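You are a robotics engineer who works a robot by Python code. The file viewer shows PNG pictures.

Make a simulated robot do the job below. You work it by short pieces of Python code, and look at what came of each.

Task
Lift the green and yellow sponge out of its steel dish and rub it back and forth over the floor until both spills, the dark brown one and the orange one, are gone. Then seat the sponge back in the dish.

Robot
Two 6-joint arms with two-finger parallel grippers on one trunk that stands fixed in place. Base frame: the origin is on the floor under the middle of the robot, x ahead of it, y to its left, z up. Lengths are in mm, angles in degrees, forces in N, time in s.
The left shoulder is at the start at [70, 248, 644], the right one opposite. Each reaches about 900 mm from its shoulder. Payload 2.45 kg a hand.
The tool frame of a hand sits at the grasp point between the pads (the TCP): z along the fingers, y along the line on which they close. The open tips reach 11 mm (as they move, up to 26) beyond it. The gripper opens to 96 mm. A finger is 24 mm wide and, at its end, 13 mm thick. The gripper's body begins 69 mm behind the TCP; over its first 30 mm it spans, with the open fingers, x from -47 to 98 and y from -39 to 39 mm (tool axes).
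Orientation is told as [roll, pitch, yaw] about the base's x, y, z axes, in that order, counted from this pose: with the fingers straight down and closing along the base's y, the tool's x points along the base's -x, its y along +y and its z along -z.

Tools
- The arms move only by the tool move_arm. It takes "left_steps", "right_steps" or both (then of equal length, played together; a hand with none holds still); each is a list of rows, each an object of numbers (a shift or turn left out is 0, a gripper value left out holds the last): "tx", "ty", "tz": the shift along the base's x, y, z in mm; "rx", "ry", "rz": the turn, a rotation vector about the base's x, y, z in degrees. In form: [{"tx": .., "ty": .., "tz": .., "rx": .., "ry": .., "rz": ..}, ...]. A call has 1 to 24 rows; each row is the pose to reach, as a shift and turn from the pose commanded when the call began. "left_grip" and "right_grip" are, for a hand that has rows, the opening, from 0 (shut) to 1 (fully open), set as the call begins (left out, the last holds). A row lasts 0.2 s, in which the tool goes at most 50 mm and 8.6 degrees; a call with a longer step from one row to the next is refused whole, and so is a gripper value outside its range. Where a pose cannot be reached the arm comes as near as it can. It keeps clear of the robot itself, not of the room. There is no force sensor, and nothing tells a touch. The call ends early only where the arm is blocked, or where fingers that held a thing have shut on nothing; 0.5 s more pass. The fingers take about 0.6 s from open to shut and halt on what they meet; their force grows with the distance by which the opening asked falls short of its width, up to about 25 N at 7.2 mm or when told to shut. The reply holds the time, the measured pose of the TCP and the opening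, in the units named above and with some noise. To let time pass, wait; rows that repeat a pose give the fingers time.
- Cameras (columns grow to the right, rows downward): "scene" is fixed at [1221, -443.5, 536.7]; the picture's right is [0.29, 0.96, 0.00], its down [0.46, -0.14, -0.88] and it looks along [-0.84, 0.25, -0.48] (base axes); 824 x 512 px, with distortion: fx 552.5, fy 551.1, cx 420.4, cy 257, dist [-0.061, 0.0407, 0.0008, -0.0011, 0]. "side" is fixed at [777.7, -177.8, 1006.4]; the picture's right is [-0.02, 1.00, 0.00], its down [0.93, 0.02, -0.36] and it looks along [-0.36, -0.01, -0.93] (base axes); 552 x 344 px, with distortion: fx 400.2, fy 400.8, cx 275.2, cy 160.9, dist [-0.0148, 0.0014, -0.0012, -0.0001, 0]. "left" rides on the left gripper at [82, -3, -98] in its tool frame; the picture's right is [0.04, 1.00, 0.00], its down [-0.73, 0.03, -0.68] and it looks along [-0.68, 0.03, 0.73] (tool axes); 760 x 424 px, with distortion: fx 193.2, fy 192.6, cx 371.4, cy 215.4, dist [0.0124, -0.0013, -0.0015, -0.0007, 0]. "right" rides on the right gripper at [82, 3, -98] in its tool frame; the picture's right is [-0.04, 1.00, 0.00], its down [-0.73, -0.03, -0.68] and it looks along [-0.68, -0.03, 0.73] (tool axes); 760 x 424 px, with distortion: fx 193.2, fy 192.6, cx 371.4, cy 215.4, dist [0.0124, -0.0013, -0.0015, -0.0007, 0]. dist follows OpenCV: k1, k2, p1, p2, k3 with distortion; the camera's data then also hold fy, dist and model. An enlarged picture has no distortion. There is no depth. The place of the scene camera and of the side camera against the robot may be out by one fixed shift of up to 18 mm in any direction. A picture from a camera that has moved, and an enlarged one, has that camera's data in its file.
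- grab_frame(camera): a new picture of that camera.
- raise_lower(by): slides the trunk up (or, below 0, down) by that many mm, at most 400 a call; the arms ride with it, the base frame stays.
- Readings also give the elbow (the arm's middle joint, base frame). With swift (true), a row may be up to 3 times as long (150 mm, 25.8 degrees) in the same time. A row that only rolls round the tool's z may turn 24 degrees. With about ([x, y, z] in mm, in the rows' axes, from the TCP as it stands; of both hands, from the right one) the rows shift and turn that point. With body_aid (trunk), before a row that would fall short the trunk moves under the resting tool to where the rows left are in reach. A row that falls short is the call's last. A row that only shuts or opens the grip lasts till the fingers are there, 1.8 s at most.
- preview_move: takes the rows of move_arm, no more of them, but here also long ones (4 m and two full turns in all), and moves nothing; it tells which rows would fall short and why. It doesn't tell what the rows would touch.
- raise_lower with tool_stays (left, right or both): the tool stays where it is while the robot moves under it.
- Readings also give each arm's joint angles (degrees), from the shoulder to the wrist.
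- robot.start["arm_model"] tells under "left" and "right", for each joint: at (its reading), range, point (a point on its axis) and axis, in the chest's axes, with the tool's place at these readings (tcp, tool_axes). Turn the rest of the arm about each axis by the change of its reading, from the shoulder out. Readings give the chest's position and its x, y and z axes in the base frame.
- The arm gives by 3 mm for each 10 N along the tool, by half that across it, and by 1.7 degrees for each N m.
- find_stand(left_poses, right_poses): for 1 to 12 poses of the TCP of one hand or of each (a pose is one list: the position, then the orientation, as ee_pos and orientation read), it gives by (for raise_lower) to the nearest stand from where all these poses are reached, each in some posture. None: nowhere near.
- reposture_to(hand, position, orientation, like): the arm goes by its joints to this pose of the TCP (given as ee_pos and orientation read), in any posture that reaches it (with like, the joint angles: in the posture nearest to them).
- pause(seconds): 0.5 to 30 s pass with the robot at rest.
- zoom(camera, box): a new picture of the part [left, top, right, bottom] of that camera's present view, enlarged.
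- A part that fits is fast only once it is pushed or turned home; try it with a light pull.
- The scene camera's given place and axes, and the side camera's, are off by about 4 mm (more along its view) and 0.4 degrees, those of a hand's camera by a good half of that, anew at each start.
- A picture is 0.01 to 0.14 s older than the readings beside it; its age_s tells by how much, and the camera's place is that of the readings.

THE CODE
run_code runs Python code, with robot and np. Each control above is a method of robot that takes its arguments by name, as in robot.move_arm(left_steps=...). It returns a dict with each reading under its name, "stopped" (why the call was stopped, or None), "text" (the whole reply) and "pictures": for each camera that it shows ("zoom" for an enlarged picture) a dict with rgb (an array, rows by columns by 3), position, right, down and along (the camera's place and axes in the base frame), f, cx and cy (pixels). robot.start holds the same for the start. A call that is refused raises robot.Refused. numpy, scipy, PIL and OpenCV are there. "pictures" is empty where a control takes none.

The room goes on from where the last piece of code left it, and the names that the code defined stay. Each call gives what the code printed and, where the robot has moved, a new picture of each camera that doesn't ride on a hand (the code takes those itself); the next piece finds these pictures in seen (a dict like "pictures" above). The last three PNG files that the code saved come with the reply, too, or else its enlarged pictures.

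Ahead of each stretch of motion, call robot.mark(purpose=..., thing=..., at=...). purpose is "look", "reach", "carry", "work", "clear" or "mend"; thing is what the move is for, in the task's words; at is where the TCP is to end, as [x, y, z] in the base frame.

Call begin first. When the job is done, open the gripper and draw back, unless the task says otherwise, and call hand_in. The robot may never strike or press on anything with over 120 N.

Request:
begin()

```text
The code runs in /workdir/runs/start0.
time_s: 0.0
left_ee_pos: [561.3, 248.7, 281.6]
left_orientation: [0.1, -0.1, 0.0]
left_gripper_width: 96.1
left_joint angles: [114.5, 0.0, 0.0, 94.4, 0.0, -19.9, 0.0]
left_elbow: [422.0, 249.2, 774.4]
right_ee_pos: [298.2, -357.5, 313.9]
right_orientation: [0.1, 0.1, 0.1]
right_gripper_width: 95.7
right_joint angles: [130.4, 49.5, 0.0, 143.7, 53.4, 37.8, -88.6]
right_elbow: [274.2, -535.2, 779.0]
trunk travel left (down, up): [-129.0, 711.0]
chest position: [1.8, -1.1, 643.8]
chest axes: [[1.0, 0.0, -0.0036], [0.0, 1.0, 0.001], [0.0036, -0.001, 1.0]]
at 0 s; pictures: scene, side
```

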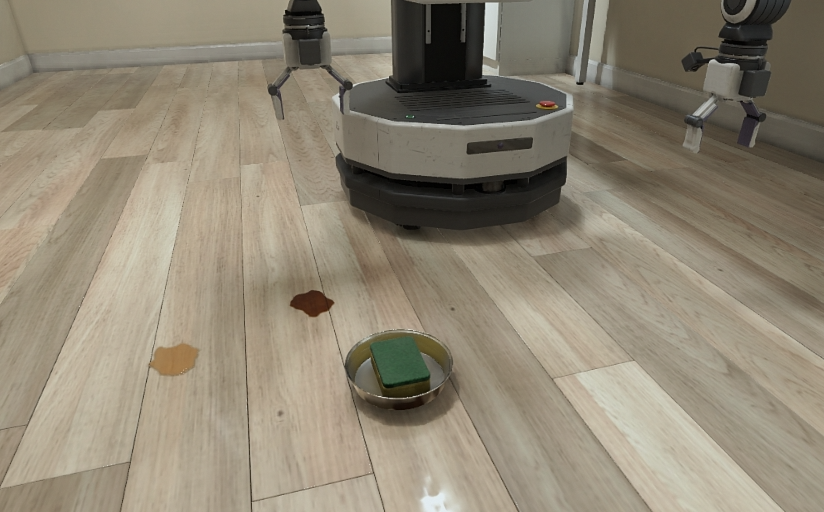

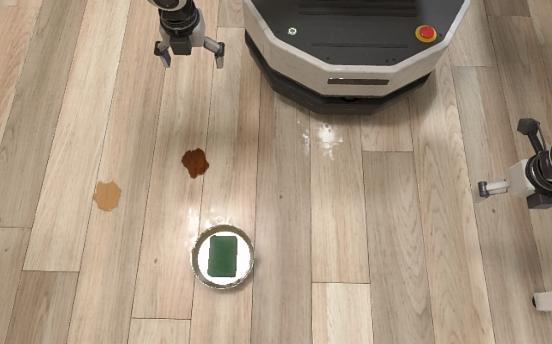

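```python
import cv2, json
from PIL import Image
print({k:(v if k not in('pictures',) else list(v)) for k,v in robot.start.items()})
P=robot.start['pictures']
for k in P: print(k,{a:b for a,b in P[k].items() if a!='rgb'})
z1=robot.zoom(camera='scene',box=[330,315,470,425])
z2=robot.zoom(camera='side',box=[178,215,270,300])
h0=robot.grab_frame(camera='right')
for z in (z1,z2): print({a:(b if a!='rgb' else b.shape) for a,b in z['pictures']['zoom'].items()})
Image.fromarray(z1['pictures']['zoom']['rgb']).save('z1.png');Image.fromarray(z2['pictures']['zoom']['rgb']).save('z2.png');Image.fromarray(h0['pictures']['right']['rgb']).save('h0.png')
```

```text
{'stopped': None, 'text': 'time_s: 0.0\nleft_ee_pos: [561.3, 248.7, 281.6]\nleft_orientation: [0.1, -0.1, 0.0]\nleft_gripper_width: 96.1\nleft_joint angles: [114.5, 0.0, 0.0, 94.4, 0.0, -19.9, 0.0]\nleft_elbow: [422.0, 249.2, 774.4]\nright_ee_pos: [298.2, -357.5, 313.9]\nright_orientation: [0.1, 0.1, 0.1]\nright_gripper_width: 95.7\nright_joint angles: [130.4, 49.5, 0.0, 143.7, 53.4, 37.8, -88.6]\nright_elbow: [274.2, -535.2, 779.0]\ntrunk travel left (down, up): [-129.0, 711.0]\nchest position: [1.8, -1.1, 643.8]\nchest axes: [[1.0, 0.0, -0.0036], [0.0, 1.0, 0.001], [0.0036, -0.001, 1.0]]', 'time_s': 0.0, 'left_ee_pos': [561.3, 248.7, 281.6], 'left_orientation': [0.1, -0.1, 0.0], 'left_gripper_width': 96.1, 'left_joint angles': [114.5, 0.0, 0.0, 94.4, 0.0, -19.9, 0.0], 'left_elbow': [422.0, 249.2, 774.4], 'right_ee_pos': [298.2, -357.5, 313.9], 'right_orientation': [0.1, 0.1, 0.1], 'right_gripper_width': 95.7, 'right_joint angles': [130.4, 49.5, 0.0, 143.7, 53.4, 37.8, -88.6], 'right_elbow': [274.2, -535.2, 779.0], 'trunk travel left (down, up)': [-129.0, 711.0], 'chest position': [1.8, -1.1, 643.8], 'chest axes': [[1.0, 0.0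, -0.0036], [0.0, 1.0, 0.001], [0.0036, -0.001, 1.0]], 'pictures': ['scene', 'right', 'left', 'side'], 'arm_model': {'left': {'at': [114.54, 0.01, 0.0, 94.39, -0.04, -19.9, 0.03], 'range': [[-66.0, 170.0], [-23.0, 147.0], [0.0, 0.0], [2.0, 144.0], [-164.0, 164.0], [-115.0, 115.0], [-172.0, 172.0]], 'point': [[67.7, 176.6, 0.3], [67.7, 248.9, 0.2], [170.0, 249.0, 47.4], [421.9, 249.1, 129.4], [485.6, 249.0, 46.8], [559.2, 248.8, -151.6], [559.7, 248.8, -206.6]], 'axis': [[0.0, -1.0, 0.001], [-0.4186, 0.0009, 0.9082], [0.0, 0.0, 0.0], [-0.0002, 1.0, -0.0011], [-0.3479, 0.001, 0.9375], [-0.0004, -1.0, 0.0009], [-0.008, 0.0009, 1.0]], 'slides': [False, False, False, False, False, False, False], 'tcp': [560.9, 248.6, -358.2], 'tool_axes': [[-1.0, -0.0001, -0.008], [-0.0001, 1.0, -0.0009], [0.008, -0.0009, -1.0]]}, 'right': {'at': [130.44, 49.51, 0.0, 143.7, 53.39, 37.76, -88.55], 'range': [[-66.0, 170.0], [-23.0, 147.0], [0.0, 0.0], [2.0, 144.0], [-164.0, 164.0], [-115.0, 115.0], [-172.0, 172.0]], 'point': [[67.7, -175.3, 0.7], [67.7, -247.6, 0.7], [123.2, -333.3, 48.5], [273.0, -533.2, 136.5], [297.2, -486.2, 46.6], [294.8, -356.7, -120.8], [295.1, -356.7, -175.8]], 'axis': [[0.0, -1.0, 0.001], [0.6514, -0.0008, -0.7587], [0.0, 0.0, 0.0], [0.577, 0.6499, 0.4947], [-0.0114, 0.6121, -0.7907], [-0.9997, -0.0258, -0.0056], [0.0056, -0.0002, -1.0]], 'slides': [False, False, False, False, False, False, False], 'tcp': [295.9, -356.7, -327.4], 'tool_axes': [[-1.0, -0.0005, -0.0056], [-0.0005, 1.0, -0.0002], [0.0056, -0.0002, -1.0]]}}}
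scene {'position': array([1221. , -443.5,  536.7]), 'right': array([0.2867, 0.958 , 0.    ]), 'down': array([ 0.4575, -0.1369, -0.8786]), 'along': array([-0.8417,  0.2519, -0.4775]), 'f': 552.5, 'cx': 420.4, 'cy': 257.0, 'fy': 551.1, 'dist': array([-0.061 ,  0.0407,  0.0008, -0.0011,  0.    ]), 'model': 'radial', 'age_s': 0.11}
right {'position': array([ 215.4, -355.8,  410.2]), 'right': array([0.0401, 0.9992, 0.0033]), 'down': array([ 0.7351, -0.0318,  0.6772]), 'along': array([ 0.6767, -0.0247, -0.7358]), 'f': 193.2, 'cx': 371.4, 'cy': 215.4, 'fy': 192.6, 'dist': array([ 0.0124, -0.0013, -0.0015, -0.0007,  0.    ]), 'model': 'radial', 'age_s': 0.11}
left {'position': array([481.3, 244.4, 379.3]), 'right': array([-0.0394,  0.9992, -0.0013]), 'down': array([0.7334, 0.0297, 0.6792]), 'along': array([ 0.6788,  0.0259, -0.7339]), 'f': 193.2, 'cx': 371.4, 'cy': 215.4, 'fy': 192.6, 'dist': array([ 0.0124, -0.0013, -0.0015, -0.0007,  0.    ]), 'model': 'radial', 'age_s': 0.125}
side {'position': array([ 777.7, -177.8, 1006.4]), 'right': array([-0.0193,  0.9998,  0.    ]), 'down': array([ 0.9319,  0.018 , -0.3623]), 'along': array([-0.3622, -0.007 , -0.9321]), 'f': 400.2, 'cx': 275.2, 'cy': 160.9, 'fy': 400.8, 'dist': array([-0.0148,  0.0014, -0.0012, -0.0001,  0.    ]), 'model': 'radial', 'age_s': 0.118}
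{'position': array([1221. , -443.5,  536.7]), 'right': array([0.2867, 0.958 , 0.    ]), 'down': array([ 0.4575, -0.1369, -0.8786]), 'along': array([-0.8417,  0.2519, -0.4775]), 'f': 2537.8, 'cx': 506.0, 'cy': -267.3, 'age_s': 0.11, 'rgb': (511, 824, 3)}
{'position': array([ 777.7, -177.8, 1006.4]), 'right': array([-0.0193,  0.9998,  0.    ]), 'down': array([ 0.9319,  0.018 , -0.3623]), 'along': array([-0.3622, -0.007 , -0.9321]), 'f': 1622.9, 'cx': 484.1, 'cy': -219.1, 'age_s': 0.118, 'rgb': (347, 552, 3)}
at 0 s; pictures: z1.png, z2.png, h0.png
```

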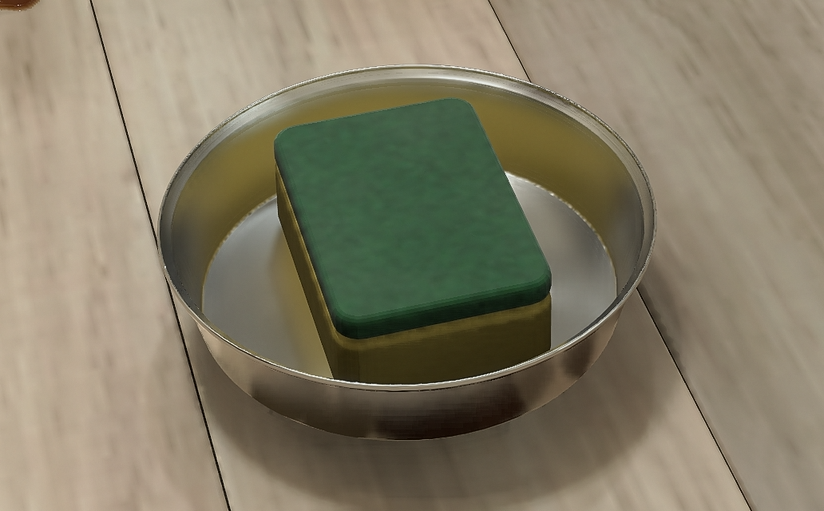

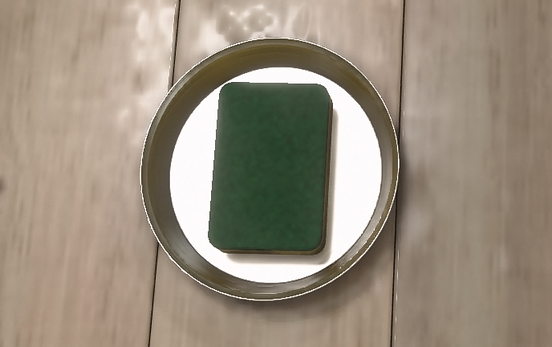

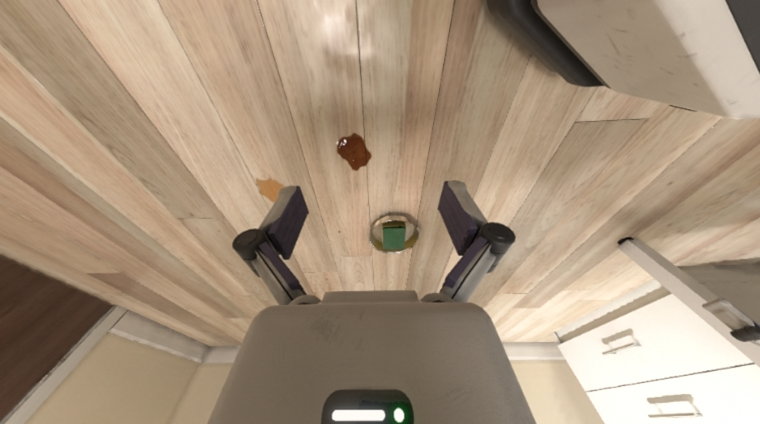

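```python
def ray(c,u,v):
    f=c['f'];fy=c.get('fy',f)
    if 'dist' in c:
        K=np.array([[f,0,c['cx']],[0,fy,c['cy']],[0,0,1.]])
        x,y=cv2.undistortPoints(np.array([[[u,v]]],float),K,np.array(c['dist'],float))[0,0]
    else: x,y=(u-c['cx'])/f,(v-c['cy'])/fy
    d=np.array(c['along'])+x*np.array(c['right'])+y*np.array(c['down'])
    return np.array(c['position'],float),d/np.linalg.norm(d)
def onz(c,u,v,z=0):
    o,d=ray(c,u,v);return o+d*(z-o[2])/d[2]
def tri(*obs):
    A=np.zeros((3,3));b=np.zeros(3);R=[ray(*o) for o in obs]
    for o,d in R:
        M=np.eye(3)-np.outer(d,d);A+=M;b+=M@o
    p=np.linalg.solve(A,b)
    return p,[round(float(np.linalg.norm(np.cross(p-o,d))),1) for o,d in R]
def proj(c,p):
    p=np.atleast_2d(np.array(p,float))-c['position']
    q=np.stack([p@c['right'],p@c['down'],p@c['along']],1)
    K=np.array([[c['f'],0,c['cx']],[0,c.get('fy',c['f']),c['cy']],[0,0,1.]])
    return cv2.projectPoints(q,np.zeros(3),np.zeros(3),K,np.array(c.get('dist',np.zeros(5)),float))[0][:,0]
def Z(cam,box,name=None):
    c=robot.zoom(camera=cam,box=[int(round(b)) for b in box])['pictures']['zoom']
    if name: Image.fromarray(c['rgb']).save(name)
    return c
np.set_printoptions(precision=1,suppress=True)
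c1=z1['pictures']['zoom'];c2=z2['pictures']['zoom']
for a,b in [((270,130),(219,82)),((464,94),(328,84)),((557,281),(323,252)),((336,326),(207,250))]:
    print(tri((c1,*a),(c2,*b)))
print('brown',onz(P['scene'],312,303),onz(P['side'],195,162),onz(P['right'],353,151))
print('orange',onz(P['scene'],174,359),onz(P['side'],107,195))
c3=Z('right',[350,200,440,265],'a.png')
c4=Z('scene',[130,270,360,400],'b.png')
c5=Z('side',[80,130,230,225],'c.png')
```

```text
(array([ 601.7, -334.9,   59.2]), [1.3, 1.3])
(array([ 601.3, -272.1,   58.9]), [0.3, 0.3])
(array([ 695.6, -270.6,   60.6]), [0.7, 0.7])
(array([ 696.1, -335.1,   61.2]), [0.0, 0.0])
brown [ 383.5 -392.7    0. ] [ 394.  -401.5    0. ] [ 397.9 -402.3    0. ]
orange [ 480.5 -615.3    0. ] [ 491.  -623.8    0. ]
at 0 s; pictures: a.png, b.png, c.png
```

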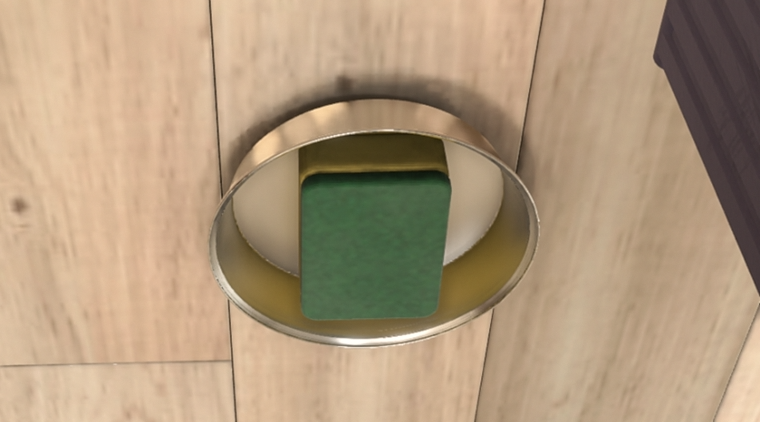

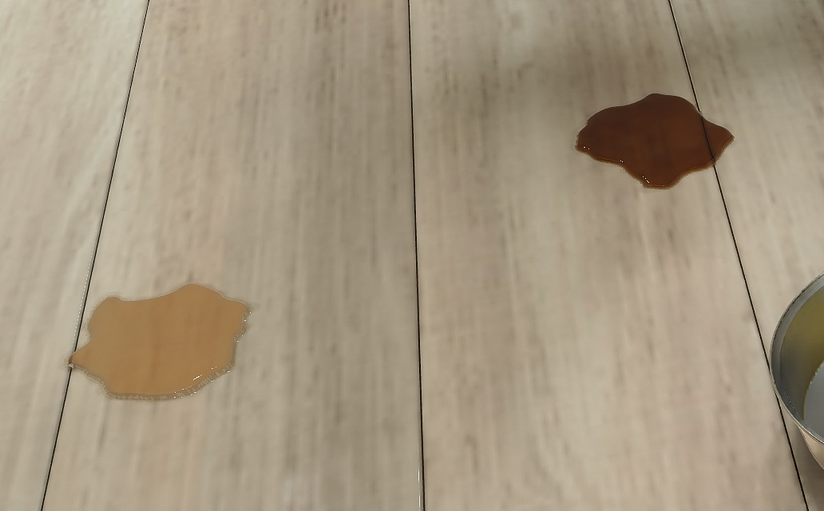

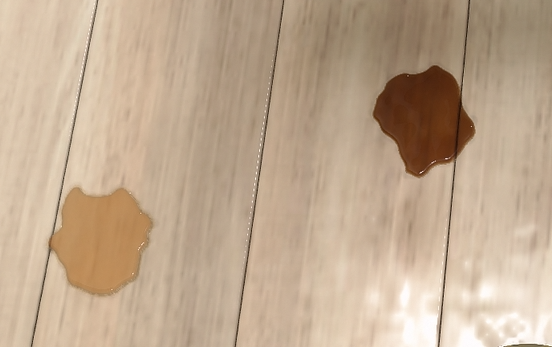

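```python
for a,b in [((734,137),(475,130)),((68,361),(49,243)),((108,297),(76,187)),((193,284),(122,187)),((655,94),(436,65)),((657,189),(416,178)),((575,147),(373,113))]:
    print(tri((c4,*a),(c5,*b)))
for z in (40,45,50):
    print(z,[onz(c3,*p,z) for p in [(301,178),(452,175),(437,317),(302,320)]])
c6=Z('right',[315,120,395,180],'a.png')
c7=Z('right',[235,160,315,220],'b.png')
print(robot.find_stand(right_poses=[[650,-312,25,0,0,0],[400,-400,25,0,0,0],[560,-650,25,0,0,0],[320,-400,25,0,0,0],[650,-312,140,0,0,0]]))
```

```text
(array([ 409.2, -357.9,   11.6]), [2.1, 2.1])
(array([ 500.9, -649.7,   14. ]), [3.4, 3.4])
(array([ 458.9, -638.8,   13.2]), [3.2, 3.2])
(array([ 458.3, -605.2,   12.7]), [4.0, 4.0])
(array([ 358.7, -390.5,   12.1]), [2.3, 2.3])
(array([ 446.9, -398.5,   13.4]), [0.6, 0.6])
(array([ 397.7, -433.4,   12.7]), [1.9, 1.9])
40 [array([ 602.7, -338.6,   40. ]), array([ 603.6, -274.2,   40. ]), array([ 701.8, -273.4,   40. ]), array([ 701.3, -338.2,   40. ])]
45 [array([ 597.4, -338.9,   45. ]), array([ 598.4, -275.3,   45. ]), array([ 695.2, -274.5,   45. ]), array([ 694.7, -338.4,   45. ])]
50 [array([ 592.2, -339.1,   50. ]), array([ 593.1, -276.4,   50. ]), array([ 688.7, -275.6,   50. ]), array([ 688.1, -338.6,   50. ])]
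{'stopped': None, 'text': 'by: None', 'by': None, 'pictures': {}}
at 0 s; pictures: scene, side, a.png, b.png
```

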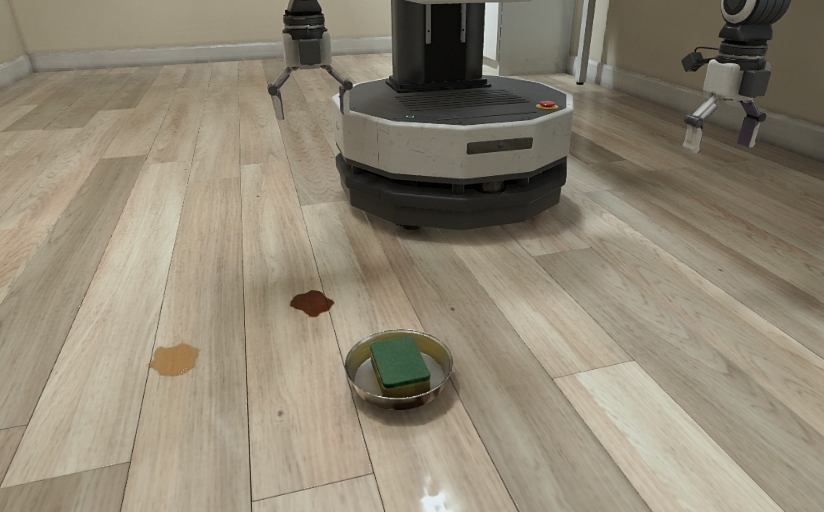

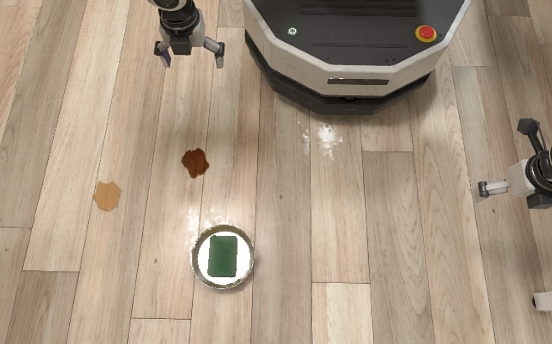

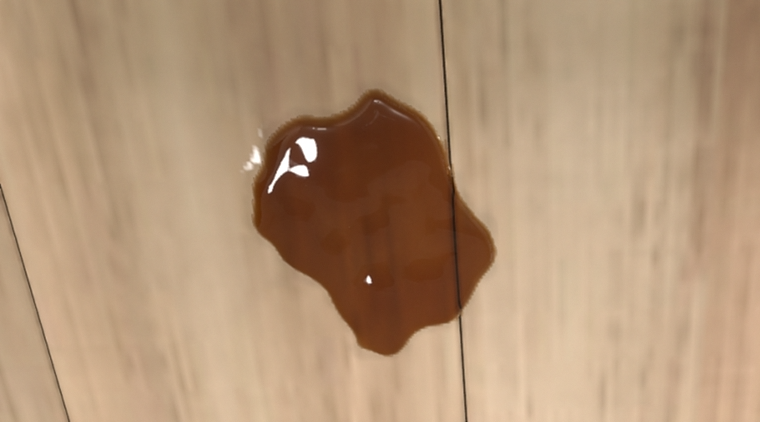

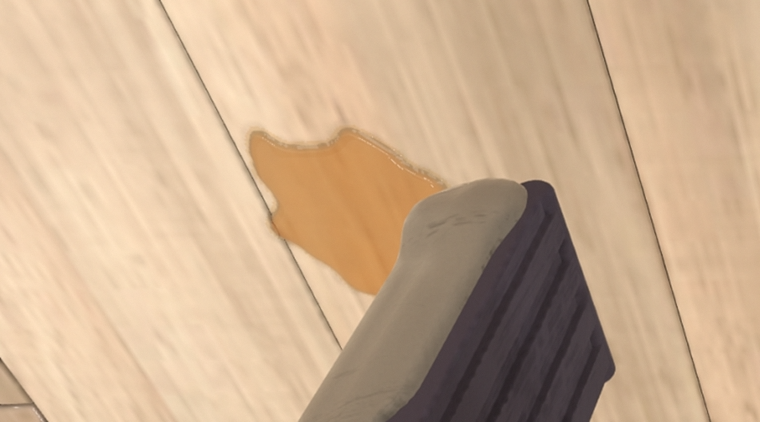

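```python
for p in [(497,252),(374,88),(390,356),(253,222)]: print(onz(c6,*p))
for p in [(272,232),(254,129),(346,127)]: print(onz(c7,*p))
for p in [[650,-307,25],[650,-307,140],[400,-400,25],[350,-400,25],[320,-400,25],[490,-620,25],[540,-620,25],[560,-650,25],[440,-620,25],[490,-670,25]]:
    r=robot.find_stand(right_poses=[p+[0,0,0]])
    d=np.array(p)-np.array(robot.start['right_ee_pos'])
    q=robot.preview_move(right_steps=[dict(tx=d[0],ty=d[1],tz=d[2])])
    print(p,r['by'],q['text'])
```

```text
[ 411.2 -361.6   -0. ]
[ 358.7 -395.7    0. ]
[ 446.9 -399.1    0. ]
[ 398.  -437.8    0. ]
[ 501.6 -655.6    0. ]
[ 457.9 -643.     0. ]
[ 458.4 -610.6   -0. ]
[650, -307, 25] None right hand would fall short: row 1 (row 1: joint 6 at its end (1 is at the shoulder); short by 196.0 mm and 0.0 degrees; the last pose is in reach with the trunk moved by -50.0 mm; with body_aid the robot looks for a place from which the rows are in reach)
[650, -307, 140] -100.0 right hand would fall short: row 1 (row 1: joint 6 at its end (1 is at the shoulder); short by 144.0 mm and 0.0 degrees; another posture of the arm reaches the last pose; with body_aid the robot looks for a place from which the rows are in reach)
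[400, -400, 25] 0.0 every row is in reach
[350, -400, 25] 0.0 every row is in reach
[320, -400, 25] 0.0 every row is in reach
[490, -620, 25] -100.0 right hand would fall short: row 1 (row 1: joint 6 at its end (1 is at the shoulder); short by 170.0 mm and 0.0 degrees; the last pose is in reach with the trunk moved by -50.0 mm; with body_aid the robot looks for a place from which the rows are in reach)
[540, -620, 25] None right hand would fall short: row 1 (row 1: joint 6 at its end (1 is at the shoulder); short by 202.0 mm and 0.0 degrees; the last pose is in reach with the trunk moved by -100.0 mm; with body_aid the robot looks for a place from which the rows are in reach)
[560, -650, 25] None right hand would fall short: row 1 (row 1: joint 6 at its end (1 is at the shoulder); short by 232.0 mm and 0.0 degrees; no clear posture reaches the last pose from here; with body_aid the robot looks for a place from which the rows are in reach)
[440, -620, 25] -100.0 right hand would fall short: row 1 (row 1: joint 6 at its end (1 is at the shoulder); short by 140.0 mm and 0.0 degrees; another posture of the arm reaches the last pose; with body_aid the robot looks for a place from which the rows are in reach)
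[490, -670, 25] None right hand would fall short: row 1 (row 1: joint 6 at its end (1 is at the shoulder); short by 200.0 mm and 0.0 degrees; the last pose is in reach with the trunk moved by -100.0 mm; with body_aid the robot looks for a place from which the rows are in reach)
at 0 s; pictures: scene, side
```

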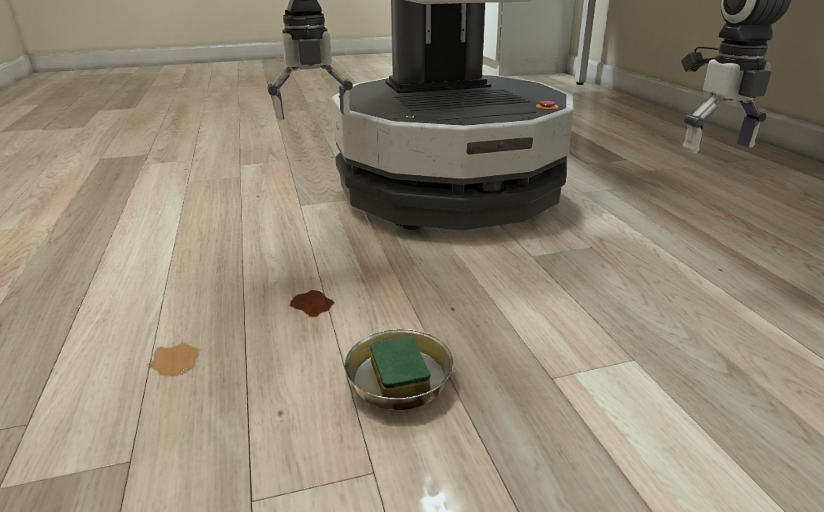

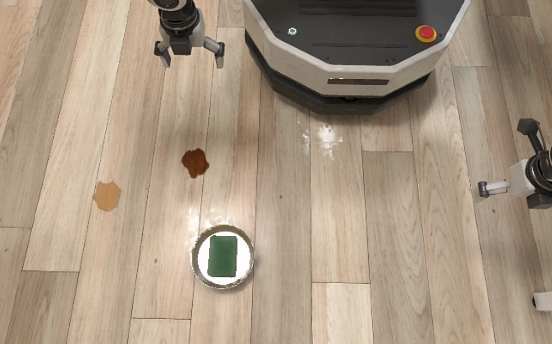

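```python
from scipy.spatial.transform import Rotation as Rot
from scipy.optimize import least_squares
M=robot.start['arm_model']['right']
AT=np.array(M['at']);RG=np.array(M['range'])
R0=np.diag([-1.,1,-1])
CH=np.array(robot.start['chest position']);CA=np.array(robot.start['chest axes']).T
def fk(q,dz=0,pts=False):
    R=np.eye(3);t=np.zeros(3);PP=[]
    for i in range(7):
        a=np.array(M['axis'][i]);p=np.array(M['point'][i]);PP.append(CH+[0,0,dz]+CA@(R@p+t))
        if i==2: continue
        Ri=Rot.from_rotvec(a/np.linalg.norm(a)*np.radians(q[i]-AT[i])).as_matrix()
        t=t+R@(p-Ri@p);R=R@Ri
    o=(CH+[0,0,dz]+CA@(R@M['tcp']+t),CA@R@np.array(M['tool_axes']).T)
    return o+(np.array(PP),) if pts else o
def Rof(o): return Rot.from_euler('xyz',o,degrees=True).as_matrix()@R0
ID=[0,1,3,4,5,6]
def ik(p,o,q0,dz=0,lim=True):
    Rt=Rof(o)
    def full(x):
        q=np.zeros(7);q[ID]=x;return q
    def f(x):
        a,R=fk(full(x),dz);return np.r_[a-p,300*Rot.from_matrix(R@Rt.T).as_rotvec()]
    x0=np.array(q0,float)[ID]
    if lim: s=least_squares(f,np.clip(x0,RG[ID,0]+1e-3,RG[ID,1]-1e-3),bounds=(RG[ID,0],RG[ID,1]))
    else: s=least_squares(f,x0,method='lm')
    return full(s.x),np.linalg.norm(s.fun)
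q0=np.array(robot.start['right_joint angles']);p0=np.array(robot.start['right_ee_pos'])
print(fk(q0))
def path(q,pts,dz,n=6,lim=False):
    for a,b in zip(pts[:-1],pts[1:]):
        a=np.array(a,float);b=np.array(b,float)
        for s in np.linspace(0,1,n+1)[1:]:
            x=a+(b-a)*s;q,e=ik(x[:3],x[3:],q,dz,lim);print(x,q,round(e,1))
        print()
    return q
for dz in (-120,):
    path(q0,[[*(p0+[0,0,dz]),0,0,0],[648,-307,130,0,0,0],[648,-307,30,0,0,0],[648,-307,100,0,0,0],[400,-400,30,0,0,0],[490,-625,30,0,0,0],[540,-640,30,0,0,0]],dz)
```

```text
(array([ 296.3, -357.6,  314.8]), array([[-1., -0.,  0.],
       [-0.,  1., -0.],
       [-0., -0., -1.]]))
[ 356.5 -349.1  183.2    0.     0.     0. ] [126.   33.3   0.  133.7  57.8  22.4 -83.7] 0.0
[ 414.8 -340.7  172.6    0.     0.     0. ] [122.7  23.4   0.  123.2  78.1  12.7 -97.8] 0.0
[ 473.1 -332.2  161.9    0.     0.     0. ] [ 119.    16.8    0.   111.6  128.1   10.2 -143.3] 0.0
[ 531.4 -323.8  151.3    0.     0.     0. ] [ 114.6   12.1    0.    98.8  161.7   16.1 -173.4] 0.0
[ 589.7 -315.4  140.7    0.     0.     0. ] [ 109.1    8.8    0.    84.   173.2   25.  -182.1] 0.0
[ 648. -307.  130.    0.    0.    0.] [ 101.9    6.3    0.    66.   177.8   35.9 -184.4] 0.0

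[ 648.  -307.   113.3    0.     0.     0. ] [  99.5    6.2    0.    64.   178.2   35.5 -184.7] 0.0
[ 648.  -307.    96.7    0.     0.     0. ] [  97.1    6.1    0.    61.9  178.7   35.2 -185. ] 0.0
[ 648. -307.   80.    0.    0.    0.] [  94.6    6.     0.    59.4  179.2   35.1 -185.3] 0.0
[ 648.  -307.    63.3    0.     0.     0. ] [  92.     5.9    0.    56.8  179.6   35.2 -185.6] 0.0
[ 648.  -307.    46.7    0.     0.     0. ] [  89.3    5.7    0.    53.7  180.1   35.5 -185.8] 0.0
[ 648. -307.   30.    0.    0.    0.] [  86.4    5.6    0.    50.3  180.6   36.1 -186.1] 0.0

[ 648.  -307.    41.7    0.     0.     0. ] [  88.4    5.7    0.    52.8  180.3   35.7 -185.9] 0.0
[ 648.  -307.    53.3    0.     0.     0. ] [  90.4    5.8    0.    55.   179.9   35.4 -185.7] 0.0
[ 648. -307.   65.    0.    0.    0.] [  92.3    5.9    0.    57.   179.6   35.2 -185.5] 0.0
[ 648.  -307.    76.7    0.     0.     0. ] [  94.1    6.     0.    58.9  179.3   35.1 -185.3] 0.0
[ 648.  -307.    88.3    0.     0.     0. ] [  95.9    6.     0.    60.7  178.9   35.2 -185.1] 0.0
[ 648. -307.  100.    0.    0.    0.] [  97.6    6.1    0.    62.3  178.6   35.3 -184.9] 0.0

[ 606.7 -322.5   88.3    0.     0.     0. ] [ 100.2    8.6    0.    73.5  176.6   26.6 -185.4] 0.0
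[ 565.3 -338.    76.7    0.     0.     0. ] [ 101.6   11.6    0.    82.6  172.8   18.9 -184.5] 0.0
[ 524.  -353.5   65.     0.     0.     0. ] [ 102.1   15.     0.    90.3  164.6   11.9 -179.6] 0.0
[ 482.7 -369.    53.3    0.     0.     0. ] [ 101.9   19.     0.    96.7  139.6    5.9 -158.4] 0.0
[ 441.3 -384.5   41.7    0.     0.     0. ] [101.   23.5   0.  102.1  65.2   4.8 -88.3] 0.0
[ 400. -400.   30.    0.    0.    0.] [ 99.5  28.5   0.  106.5  29.2   9.3 -57.1] 0.0

[ 415.  -437.5   30.     0.     0.     0. ] [ 99.9  33.    0.  101.   63.7   6.  -96.2] 0.0
[ 430. -475.   30.    0.    0.    0.] [  99.6   36.4    0.    94.6  119.2    6.5 -155.4] 0.0
[ 445.  -512.5   30.     0.     0.     0. ] [  98.6   38.8    0.    87.3  150.    10.8 -189. ] 0.0
[ 460. -550.   30.    0.    0.    0.] [  96.6   40.3    0.    79.   164.8   16.6 -205.6] 0.0
[ 475.  -587.5   30.     0.     0.     0. ] [  93.4   41.2    0.    69.3  174.4   23.4 -215.9] 0.0
[ 490. -625.   30.    0.    0.    0.] [  88.5   41.3    0.    57.3  181.9   31.6 -223. ] 0.0

[ 498.3 -627.5   30.     0.     0.     0. ] [  87.1   40.6    0.    54.2  183.4   33.6 -223.3] 0.0
[ 506.7 -630.    30.     0.     0.     0. ] [  85.6   39.8    0.    50.9  184.8   35.8 -223.6] 0.0
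[ 515.  -632.5   30.     0.     0.     0. ] [  83.9   39.     0.    47.3  186.2   38.1 -223.8] 0.0
[ 523.3 -635.    30.     0.     0.     0. ] [  82.1   38.3    0.    43.3  187.5   40.7 -223.8] 0.0
[ 531.7 -637.5   30.     0.     0.     0. ] [  79.9   37.6    0.    38.8  189.    43.5 -223.7] 0.0
[ 540. -640.   30.    0.    0.    0.] [  77.2   36.8    0.    33.3  190.5   46.9 -223.4] 0.0
at 0 s; pictures: none, as the robot has not moved
```

```python
def wr(a): return (a+180)%360-180
def neg(p,o,dz):
    q,e=ik(np.array(p,float),o,[95,25,0,90,-60,-20,30],dz,False)
    q=wr(q)
    if q[5]>0: q[4]=wr(q[4]-180);q[5]*=-1;q[6]=wr(q[6]+180)
    return q,e
for dz in (-125,-90):
  for pit in (0,10,15,-15,-25):
    print('dz',dz,'pitch',pit,'dish',neg([648,-307,30],[0,pit,0],dz))
    for yaw in ((0,) if pit==0 else (0,-45,45,-80,80)):
        s=''
        for p in [(385,-460),(385,-340),(420,-460),(420,-340),(480,-680),(515,-680),(480,-560)]:
            q,e=neg([*p,28],[0,pit,yaw],dz); s+=f' [{q[3]:.0f} {q[4]:.0f} {q[5]:.0f} {q[6]:.0f}{"!" if e>1 else ""}]'
        print('   yaw',yaw,s)
```

```text
dz -125 pitch 0 dish (array([ 87.3,   5.6,   0. ,  51.4,   0.4, -35.9,  -6. ]), np.float64(8.490585882823964e-13))
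   yaw 0  [104 -126 -9 88] [113 -169 -15 151] [98 -88 -6 53] [107 -162 -9 145] [44 8 -40 -50] [27 14 -51 -48] [74 -9 -21 -30]
dz -125 pitch 10 dish (array([ 78.6,   5.1,   0. ,  29.7,   0.1, -58.9,  -5.1]), np.float64(3.1601045582989705e-13))
   yaw 0  [98 -53 -14 19] [107 -75 -6 59] [91 -34 -18 3] [100 -32 -9 17] [25 6 -59 -43] [10 10 -66 -40!] [64 -11 -36 -26]
   yaw -45  [97 -26 -12 33] [107 53 -1 -30] [91 -12 -17 22] [101 12 -7 14] [10 20 -70 -3!] [10 18 -68 -1!] [62 1 -38 6]
   yaw 45  [102 -95 -15 18] [109 -118 -12 62] [96 -71 -15 -3] [103 -85 -10 29] [44 -7 -41 -80] [24 1 -53 -82] [71 -28 -26 -54]
   yaw -80  [99 -11 -7 48] [110 142 -7 -87] [93 3 -12 39] [104 90 -5 -32] [17 25 -65 26] [10 25 -67 30!] [65 9 -34 32]
   yaw 80  [106 -128 -19 16] [113 -142 -19 52] [100 -110 -15 1] [107 -126 -14 37] [53 -12 -29 -112] [41 -5 -37 -114] [77 -44 -18 -73]
dz -125 pitch 15 dish (array([ 70.1,   4.8,   0. ,  10.4,   0.4, -74. ,  -4.9]), np.float64(6.497807280306487))
   yaw 0  [94 -39 -20 7] [103 -33 -11 18] [87 -27 -25 -3] [96 -19 -17 5] [10 7 -70 -40!] [10 6 -69 -38!] [59 -11 -43 -25]
   yaw -45  [93 -12 -20 18] [104 17 -8 6] [86 -4 -25 14] [97 14 -14 11] [10 19 -73 -3!] [10 18 -72 -1!] [55 5 -48 4]
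   yaw 45  [100 -85 -19 12] [107 -91 -14 38] [94 -66 -20 -6] [101 -65 -15 12] [42 -13 -43 -74] [18 -3 -57 -77] [70 -33 -30 -47]
   yaw -80  [96 8 -14 29] [107 94 -8 -42] [90 13 -19 28] [102 62 -10 -6] [10 30 -72 26!] [10 28 -71 28!] [60 15 -42 27]
   yaw 80  [106 -125 -23 17] [112 -131 -21 45] [100 -111 -20 4] [106 -115 -18 29] [56 -26 -26 -98] [45 -16 -33 -104] [78 -60 -19 -56]
dz -125 pitch -15 dish (array([ 92.3,   6.5,   0. ,  69. ,   9.6,  -8.5, -15.9]), np.float64(2.797951199158523e-13))
   yaw 0  [111 172 -24 142] [120 175 -38 163] [106 170 -20 148] [115 175 -32 165] [58 33 -24 -79] [49 32 -30 -72] [83 74 -5 -118]
   yaw -45  [112 -166 -31 174] [119 -164 -37 -161] [107 -161 -25 173] [114 -161 -31 -164] [64 -1 -11 -1] [56 5 -17 -2] [86 -129 -8 133]
   yaw 45  [104 132 -9 134] [115 154 -25 131] [99 105 -8 166] [110 149 -21 139] [41 33 -47 -116] [22 37 -57 -108] [74 32 -23 -120]
   yaw -80  [109 -143 -27 -167] [115 -145 -27 -140] [104 -133 -22 -175] [109 -136 -22 -150] [61 -28 -19 63] [51 -16 -25 55] [82 -82 -14 125]
   yaw 80  [98 29 -9 -155] [110 128 -13 122] [93 28 -14 -150] [105 104 -11 149] [10 35 -70 -138!] [10 33 -69 -135!] [64 20 -36 -140]
dz -125 pitch -25 dish (array([  92.9,    7. ,    0. ,   76.4,  162.5,   -8.8, -169.2]), np.float64(2.3145183423964786e-13))
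   yaw 0  [113 158 -37 151] [122 169 -54 165] [109 158 -33 156] [118 170 -48 167] [63 66 -23 -113] [55 60 -26 -102] [87 125 -16 -173]
   yaw -45  [115 -170 -46 -178] [121 -160 -50 -158] [111 -166 -41 -179] [116 -157 -44 -161] [72 -175 -6 172] [65 -156 -1 158] [92 -162 -22 168]
   yaw 45  [103 100 -17 161] [115 138 -33 139] [98 92 -19 174] [110 133 -30 148] [33 49 -57 -125] [10 53 -66 -113!] [72 50 -31 -139]
   yaw -80  [111 -141 -37 -162] [114 -133 -35 -144] [105 -133 -33 -168] [109 -125 -30 -153] [68 -80 -16 116] [59 -57 -18 95] [86 -112 -23 158]
   yaw 80  [93 37 -22 -165] [107 92 -19 153] [87 37 -27 -160] [101 79 -20 169] [10 43 -76 -142!] [10 42 -74 -139!] [55 32 -50 -148]
dz -90 pitch 0 dish (array([ 80.7,   5.4,   0. ,  42.9,   1.4, -37.9,  -6.4]), np.float64(2.814712754599683e-13))
   yaw 0  [99 -153 -6 117] [108 -176 -15 159] [93 -84 -2 51] [102 -173 -8 158] [34 17 -44 -52] [10 21 -57 -46!] [68 3 -21 -39]
dz -90 pitch 10 dish (array([ 67.1,   4.8,   0. ,  10.4,   1.2, -66.3,  -5.2]), np.float64(4.788888463248836))
   yaw 0  [93 -39 -11 7] [101 -68 -4 53] [86 -23 -16 -7] [95 -22 -8 9] [10 14 -63 -42!] [10 12 -62 -40!] [58 -4 -36 -30]
   yaw -45  [92 -3 -11 12] [102 84 -3 -59] [85 2 -17 10] [96 29 -7 -2] [10 22 -66 -4!] [10 21 -65 -1!] [55 9 -40 2]
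   yaw 45  [97 -95 -12 20] [104 -122 -11 66] [91 -65 -12 -8] [98 -84 -9 29] [32 2 -45 -83] [10 8 -57 -82!] [65 -19 -26 -60]
   yaw -80  [93 30 -8 11] [104 130 -9 -73] [88 24 -13 21] [99 92 -7 -33] [10 30 -65 27!] [10 28 -64 29!] [58 18 -36 27]
   yaw 80  [101 -134 -16 25] [108 -144 -18 55] [95 -114 -12 6] [102 -128 -13 40] [45 -2 -31 -117] [28 4 -42 -117] [72 -33 -16 -82]
dz -90 pitch 15 dish (array([ 67.4,   4.7,   0. ,  10.4,   0.7, -70. ,  -4.9]), np.float64(19.177905927466576))
   yaw 0  [89 -29 -18 -2] [98 -25 -10 11] [82 -19 -24 -9] [91 -14 -16 1] [10 9 -66 -40!] [10 8 -65 -38!] [51 -5 -45 -28]
   yaw -45  [87 3 -19 6] [98 33 -9 -9] [81 6 -25 6] [92 23 -15 3] [10 22 -70 -3!] [10 20 -68 -1!] [47 11 -50 1]
   yaw 45  [95 -83 -16 11] [102 -91 -12 38] [89 -61 -17 -9] [95 -64 -14 11] [30 -5 -47 -77] [10 1 -58 -77!] [63 -26 -30 -52]
   yaw -80  [90 30 -16 10] [102 95 -11 -41] [84 27 -20 17] [96 69 -12 -12] [10 32 -68 25!] [10 31 -67 27!] [52 22 -44 24]
   yaw 80  [101 -129 -20 23] [107 -132 -21 47] [95 -112 -17 8] [101 -115 -17 30] [48 -15 -27 -105] [34 -6 -36 -109] [73 -52 -17 -62]
dz -90 pitch -15 dish (array([ 86.6,   6.1,   0. ,  62.6,  12. ,  -9.3, -17.7]), np.float64(2.894499849015345e-13))
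   yaw 0  [105 162 -26 157] [114 172 -38 167] [101 160 -21 162] [109 172 -32 169] [51 43 -28 -83] [39 40 -33 -73] [78 83 -10 -123]
   yaw -45  [107 -171 -30 -177] [113 -166 -36 -159] [102 -167 -24 -178] [108 -162 -30 -162] [58 20 -13 -17] [48 17 -19 -9] [80 -149 -5 157]
   yaw 45  [99 118 -14 153] [110 149 -27 138] [94 102 -13 173] [105 144 -22 146] [27 41 -52 -115] [10 43 -59 -106!] [68 43 -25 -126]
   yaw -80  [104 -147 -25 -160] [110 -146 -27 -139] [98 -137 -20 -168] [104 -137 -22 -148] [54 -13 -19 53] [42 -5 -26 49] [77 -75 -11 121]
   yaw 80  [93 55 -13 -177] [105 122 -16 130] [87 45 -16 -164] [99 103 -14 152] [10 38 -66 -139!] [10 36 -65 -136!] [58 29 -38 -144]
dz -90 pitch -25 dish (array([  87.3,    6.6,    0. ,   70.3,  158.7,   -8.4, -164.7]), np.float64(5.522684682798503e-13))
   yaw 0  [107 153 -40 162] [116 168 -54 169] [103 153 -36 166] [112 169 -48 171] [56 73 -27 -114] [47 67 -29 -101] [82 121 -20 -163]
   yaw -45  [110 -172 -45 -172] [115 -160 -50 -157] [105 -168 -40 -173] [110 -157 -44 -160] [66 148 -6 -146] [58 80 -3 -74] [86 -169 -21 178]
   yaw 45  [97 101 -25 165] [110 135 -36 145] [92 95 -24 176] [105 131 -32 153] [10 59 -64 -117!] [10 56 -62 -114!] [65 58 -35 -142]
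   yaw -80  [105 -142 -35 -158] [109 -132 -34 -144] [100 -134 -31 -165] [103 -124 -30 -154] [61 -69 -13 109] [51 -43 -17 86] [80 -111 -20 160]
   yaw 80  [87 50 -27 -174] [101 93 -23 154] [82 47 -30 -167] [96 83 -23 168] [10 46 -72 -143!] [10 44 -71 -140!] [47 38 -53 -150]
at 0 s; pictures: none, as the robot has not moved
```

```python
SH=np.array([0,-4.3,-12.7])
def fix(c):
    c=dict(c);c['position']=np.array(c['position'])+SH;return c
ob=np.array([onz(fix(c5),*p)[:2] for p in [(436,65),(452,78),(462,103),(475,130),(455,160),(416,178),(402,160),(388,135),(373,113),(382,90),(396,74)]])
oo=np.array([onz(fix(c5),*p)[:2] for p in [(76,187),(122,187),(140,203),(153,228),(143,258),(135,280),(105,296),(72,285),(49,243),(63,205)]])
print(ob.min(0),ob.max(0),cv2.minEnclosingCircle(ob.astype('f4')));print(oo.min(0),oo.max(0),cv2.minEnclosingCircle(oo.astype('f4')))
oo2=np.array([onz(fix(c4),*p)[:2] for p in [(68,361),(108,297),(193,284),(253,307),(236,365),(180,398),(110,397)]]);print(oo2)
dz=-125
for pit in (6,8,10):
  print('pitch',pit,neg([650,-307,40],[0,pit,0],dz)[0],neg([645,-307,100],[0,pit,0],dz)[0])
  for nm,C in (('b',(403,-399)),('o',(497,-618))):
    for yaw in (0,20,40,60):
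        u=np.array([np.cos(np.radians(yaw)),np.sin(np.radians(yaw))]);v=np.array([-u[1],u[0]]);s=''
        for a in (-15,15):
            for b in (-45,45):
                q,e=neg([*(C+a*u+b*v),35],[0,pit,yaw],dz); s+=f' [{q[3]:.0f} {q[4]:.0f} {q[5]:.0f} {q[6]:.0f}{"!" if e>1 else ""}]'
        print('  ',nm,yaw,s)
# dish rim
for a,b in [((157,240),None)]: pass
for z in (38,42,46):
    for c,pts in ((fix(c1),[(157,240),(405,64),(658,222),(400,391),(230,350),(590,335),(230,118),(580,103)]),(c3,[(209,250),(541,235),(375,129),(375,348),(260,325),(495,310)]),(fix(c2),[(140,175),(400,165),(272,37),(270,301)])):
        X=np.array([onz(c,*p,z)[:2] for p in pts]);s=np.linalg.lstsq(np.c_[2*X,np.ones(len(X))],(X**2).sum(1),rcond=None)[0]
        print(z,s[:2],round(np.sqrt(s[2]+s[:2]@s[:2]),1))
```

```text
[ 358.  -439.7] [ 446.5 -364. ] ((402.22674560546875, -400.6177062988281), 44.34184646606445)
[ 457.3 -658.5] [ 537.3 -586.7] ((495.6541442871094, -624.9934692382812), 43.53340530395508)
[[ 501.5 -650.9]
 [ 460.4 -639.9]
 [ 461.2 -605.4]
 [ 485.7 -579.4]
 [ 524.1 -584.1]
 [ 539.3 -604.5]
 [ 530.6 -631.7]]
pitch 6 [ 84.6   5.3   0.   42.   -0.1 -48.6  -5.3] [ 95.6   5.8   0.   55.8  -1.6 -45.8  -4.6]
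   b 0  [102 -78 -10 44] [109 -123 -7 104] [97 -52 -11 20] [104 -72 -5 54]
   b 20  [100 -76 -11 23] [112 -134 -11 94] [96 -54 -12 6] [107 -113 -7 76]
   b 40  [99 -78 -11 8] [114 -141 -15 79] [96 -62 -11 -4] [111 -134 -12 77]
   b 60  [99 -85 -11 -3] [115 -145 -19 60] [98 -77 -10 -6] [114 -145 -16 66]
   o 0  [43 1 -46 -42] [67 -11 -31 -28] [28 7 -55 -42] [58 -6 -37 -30]
   o 20  [39 1 -47 -60] [70 -18 -28 -43] [28 5 -54 -59] [65 -13 -31 -45]
   o 40  [37 0 -46 -78] [73 -24 -25 -59] [33 1 -49 -76] [71 -21 -26 -59]
   o 60  [39 -1 -43 -96] [73 -28 -22 -78] [41 -3 -42 -93] [75 -28 -22 -74]
pitch 8 [ 82.8   5.2   0.   37.5  -0.1 -53.3  -5.2] [ 94.3   5.7   0.   52.6  -1.6 -49.6  -4.5]
   b 0  [101 -65 -12 32] [108 -95 -6 76] [96 -44 -14 13] [102 -49 -7 32]
   b 20  [99 -67 -13 16] [111 -119 -10 80] [95 -49 -14 1] [106 -91 -8 55]
   b 40  [98 -73 -13 5] [113 -132 -15 71] [96 -59 -13 -6] [110 -122 -11 66]
   b 60  [98 -84 -13 -2] [115 -140 -19 57] [98 -76 -12 -6] [114 -139 -17 62]
   o 0  [40 1 -49 -41] [65 -11 -34 -27] [21 8 -61 -41] [56 -6 -40 -29]
   o 20  [37 -0 -49 -59] [69 -19 -30 -41] [23 4 -57 -58] [64 -14 -33 -43]
   o 40  [36 -2 -47 -76] [72 -27 -26 -56] [32 -1 -50 -74] [70 -23 -27 -56]
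   o 60  [39 -4 -43 -93] [74 -33 -23 -72] [42 -6 -42 -90] [75 -33 -22 -68]
pitch 10 [ 80.4   5.1   0.   31.9  -0.  -58.5  -5.1] [ 92.9   5.6   0.   49.2  -1.5 -53.6  -4.5]
   b 0  [100 -56 -14 23] [106 -68 -7 50] [94 -38 -16 8] [101 -37 -10 20]
   b 20  [98 -61 -15 11] [109 -103 -10 64] [94 -45 -17 -2] [105 -73 -9 37]
   b 40  [98 -70 -15 2] [112 -123 -15 64] [95 -56 -15 -7] [109 -110 -12 56]
   b 60  [98 -82 -14 -3] [114 -135 -20 54] [97 -74 -14 -6] [113 -132 -17 57]
   o 0  [37 1 -53 -40] [62 -11 -37 -27] [10 9 -68 -40!] [53 -6 -43 -29]
   o 20  [34 -1 -52 -57] [68 -20 -32 -40] [15 5 -63 -56] [62 -15 -36 -41]
   o 40  [35 -4 -48 -74] [72 -29 -27 -53] [30 -3 -52 -72] [69 -26 -29 -53]
   o 60  [40 -7 -43 -90] [74 -37 -23 -67] [42 -9 -42 -87] [75 -38 -23 -63]
38 [ 642.8 -305. ] 74.7
38 [ 652.8 -305.2] 75.6
38 [ 647.2 -308.4] 75.1
42 [ 647.6 -306.2] 74.1
42 [ 648.1 -305.8] 74.8
42 [ 647.8 -307.9] 74.7
46 [ 652.4 -307.4] 73.5
46 [ 643.4 -306.3] 74.0
46 [ 648.3 -307.3] 74.4
at 0 s; pictures: none, as the robot has not moved
```

```python
qg,e=neg([649,-307,240],[0,10,0],0);print(qg,e)
for s in np.linspace(0,1,6):
    p,R=fk(q0+(qg-q0)*s);print(p,Rot.from_matrix(R@R0.T).as_euler('xyz',degrees=True))
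def st(r): print(r['stopped'],r['time_s'],r['right_ee_pos'],r['right_orientation'],r['right_gripper_width'],r['right_joint angles'],r['trunk travel left (down, up)'])
robot.mark(purpose='reach',thing='green and yellow sponge',at=[649,-307,40])
r=robot.reposture_to(hand='right',position=[649,-307,240],orientation=[0,10,0],like=[float(x) for x in qg]);st(r)
if not r['stopped']:
    r=robot.raise_lower(by=-125);print(r['text'])
    h=robot.grab_frame(camera='right')['pictures']['right'];Image.fromarray(h['rgb']).save('a.png')
    c8=Z('right',[260,60,500,260],'b.png')
```

```text
[ 94.5   5.6   0.   49.7  -1.7 -54.7  -4.4] 5.315448235532559e-13
[ 296.3 -357.6  314.8] [-0.  -0.1  0.1]
[ 411.3 -383.3  278.9] [ 4.1 -9.  -6.8]
[ 506.3 -389.6  259. ] [  9.3 -11.5  -7.5]
[ 575.5 -374.6  246.6] [11.6 -7.5 -4.2]
[ 620.7 -345.4  238.9] [ 8.9  1.  -0.4]
[ 649. -307.  240.] [-0. 10.  0.]
None 3.7 [649.5, -306.5, 240.1] [0.0, 10.0, 0.1] 95.7 [95.5, 5.7, 0.0, 51.5, -1.8, -53.6, -4.5] [-129.0, 711.0]
time_s: 5.9
left_ee_pos: [561.6, 248.5, 156.4]
left_orientation: [0.1, -0.1, 0.0]
left_gripper_width: 96.1
left_joint angles: [114.6, 0.0, 0.0, 94.4, -0.2, -20.0, 0.2]
left_elbow: [425.3, 247.8, 651.8]
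right_ee_pos: [648.8, -307.1, 114.8]
right_orientation: [0.0, 10.0, 0.1]
right_gripper_width: 95.7
right_joint angles: [95.4, 5.7, 0.0, 51.2, -1.8, -53.9, -4.5]
right_elbow: [445.0, -287.3, 523.2]
trunk travel left (down, up): [-4.0, 836.0]
chest position: [3.2, -0.6, 520.2]
chest axes: [[1.0, 0.0, -0.005], [0.0, 1.0, 0.0002], [0.005, -0.0002, 1.0]]
at 6 s; pictures: scene, side, a.png, b.png
```

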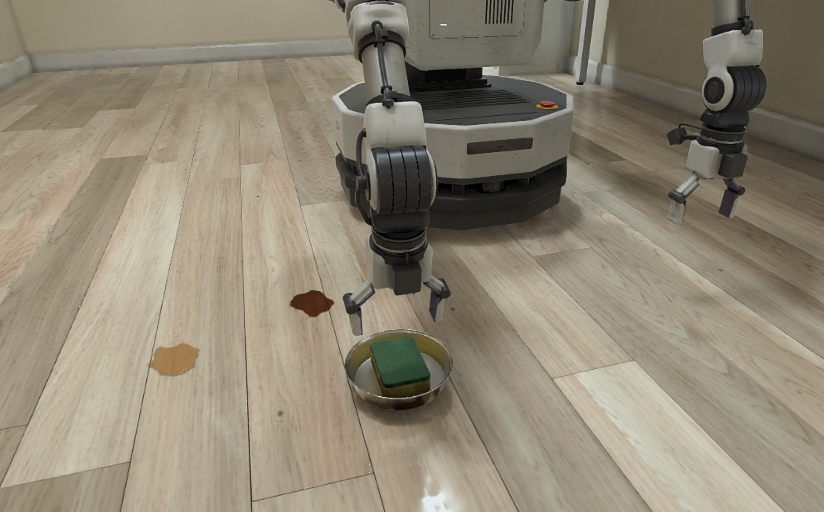

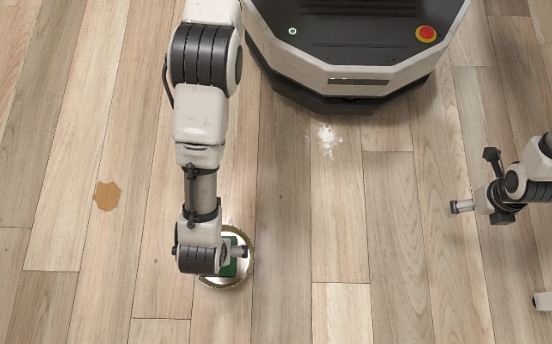

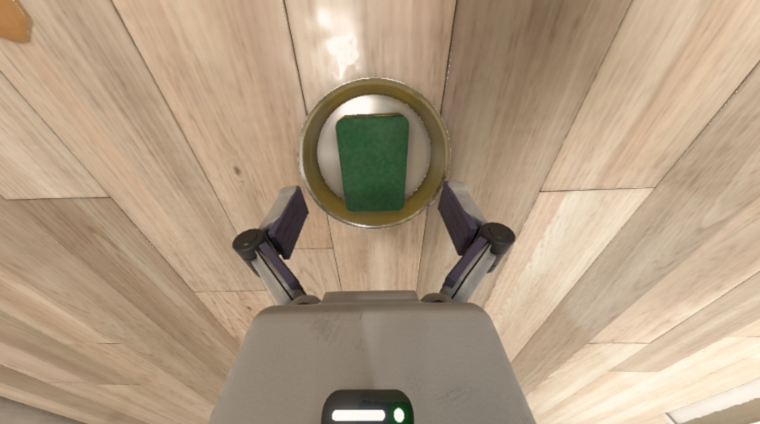

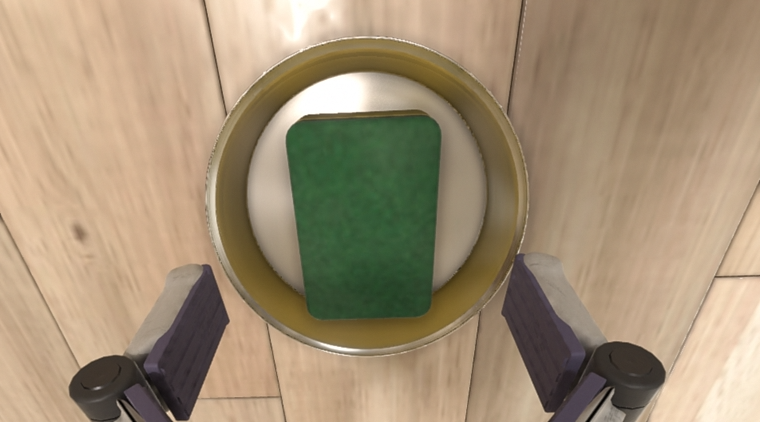

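```python
for z in (44,47):
    X=np.array([onz(c8,*p,z) for p in [(284,121),(443,115),(430,317),(308,320)]]);print(X,X.mean(0))
for a,b in zip([(284,121),(443,115),(430,317),(308,320)],[(301,178),(452,175),(437,317),(302,320)]): print(tri((c8,*a),(c3,*b)))
def circ(c,pts,z):
    X=np.array([onz(c,*p,z)[:2] for p in pts]);s=np.linalg.lstsq(np.c_[2*X,np.ones(len(X))],(X**2).sum(1),rcond=None)[0]
    return s[:2],round(np.sqrt(s[2]+s[:2]@s[:2]),1)
print(circ(c8,[(205,200),(367,36),(529,195),(367,356)],42),circ(c8,[(247,190),(367,71),(487,190),(297,291),(440,286)],3))
```

```text
[[ 602.7 -337.4   44. ]
 [ 603.  -274.5   44. ]
 [ 696.2 -274.8   44. ]
 [ 695.8 -338.1   44. ]] [ 649.4 -306.2   44. ]
[[ 602.4 -336.9   47. ]
 [ 602.6 -275.    47. ]
 [ 694.4 -275.3   47. ]
 [ 694.  -337.5   47. ]] [ 648.3 -306.2   47. ]
(array([ 603.2, -338.4,   39.4]), [0.2, 0.2])
(array([ 603.3, -274.1,   40.3]), [0.2, 0.2])
(array([ 696. , -274.6,   44.4]), [0.2, 0.2])
(array([ 695.9, -338.2,   44. ]), [0.1, 0.1])
(array([ 649. , -306.1]), np.float64(72.9)) (array([ 652.2, -306.2]), np.float64(64.6))
at 6 s; pictures: none, as the robot has not moved
```

```python
cmd=np.array([649.,-307,115]);cyaw=0.
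def go(pts,grip=None,**kw):
    """pts: absolute [x,y,z,yaw]"""
    global cmd,cyaw
    rows=[dict(tx=float(p[0]-cmd[0]),ty=float(p[1]-cmd[1]),tz=float(p[2]-cmd[2]),rz=float(p[3]-cyaw)) for p in pts]
    if grip is not None: kw['right_grip']=grip
    r=robot.move_arm(right_steps=rows,**kw)
    cmd=np.array(pts[-1][:3],float);cyaw=float(pts[-1][3]);st(r)
    if r['stopped']: print(r['text'])
    return r
def prev(pts):
    print(robot.preview_move(right_steps=[dict(tx=float(p[0]-cmd[0]),ty=float(p[1]-cmd[1]),tz=float(p[2]-cmd[2]),rz=float(p[3]-cyaw)) for p in pts])['text'])
r=go([[650,-306.3,92,0],[650.3,-306.3,65,0],[650.3,-306.3,46,0],[650.3,-306.3,38,0]],grip=0.87)
if not r['stopped'] and abs(r['right_ee_pos'][2]-38)<2.5:
    r=go([[650.3,-306.3,38,0]],grip=0.0)
rg=r
hg=robot.grab_frame(camera='right')['pictures']['right'];Image.fromarray(hg['rgb']).save('a.png')
c9=Z('scene',[320,290,480,425],'b.png')
```

```text
None 7.1 [649.2, -306.1, 38.0] [0.1, 10.1, 0.1] 84.0 [81.4, 5.1, 0.0, 34.0, -0.1, -57.2, -5.1] [-4.0, 836.0]
None 8.8 [650.3, -306.4, 41.2] [-0.1, 9.9, 0.1] 26.8 [81.7, 5.1, 0.0, 34.1, -0.2, -57.3, -5.0] [-4.0, 836.0]
at 9 s; pictures: scene, side, a.png, b.png
```

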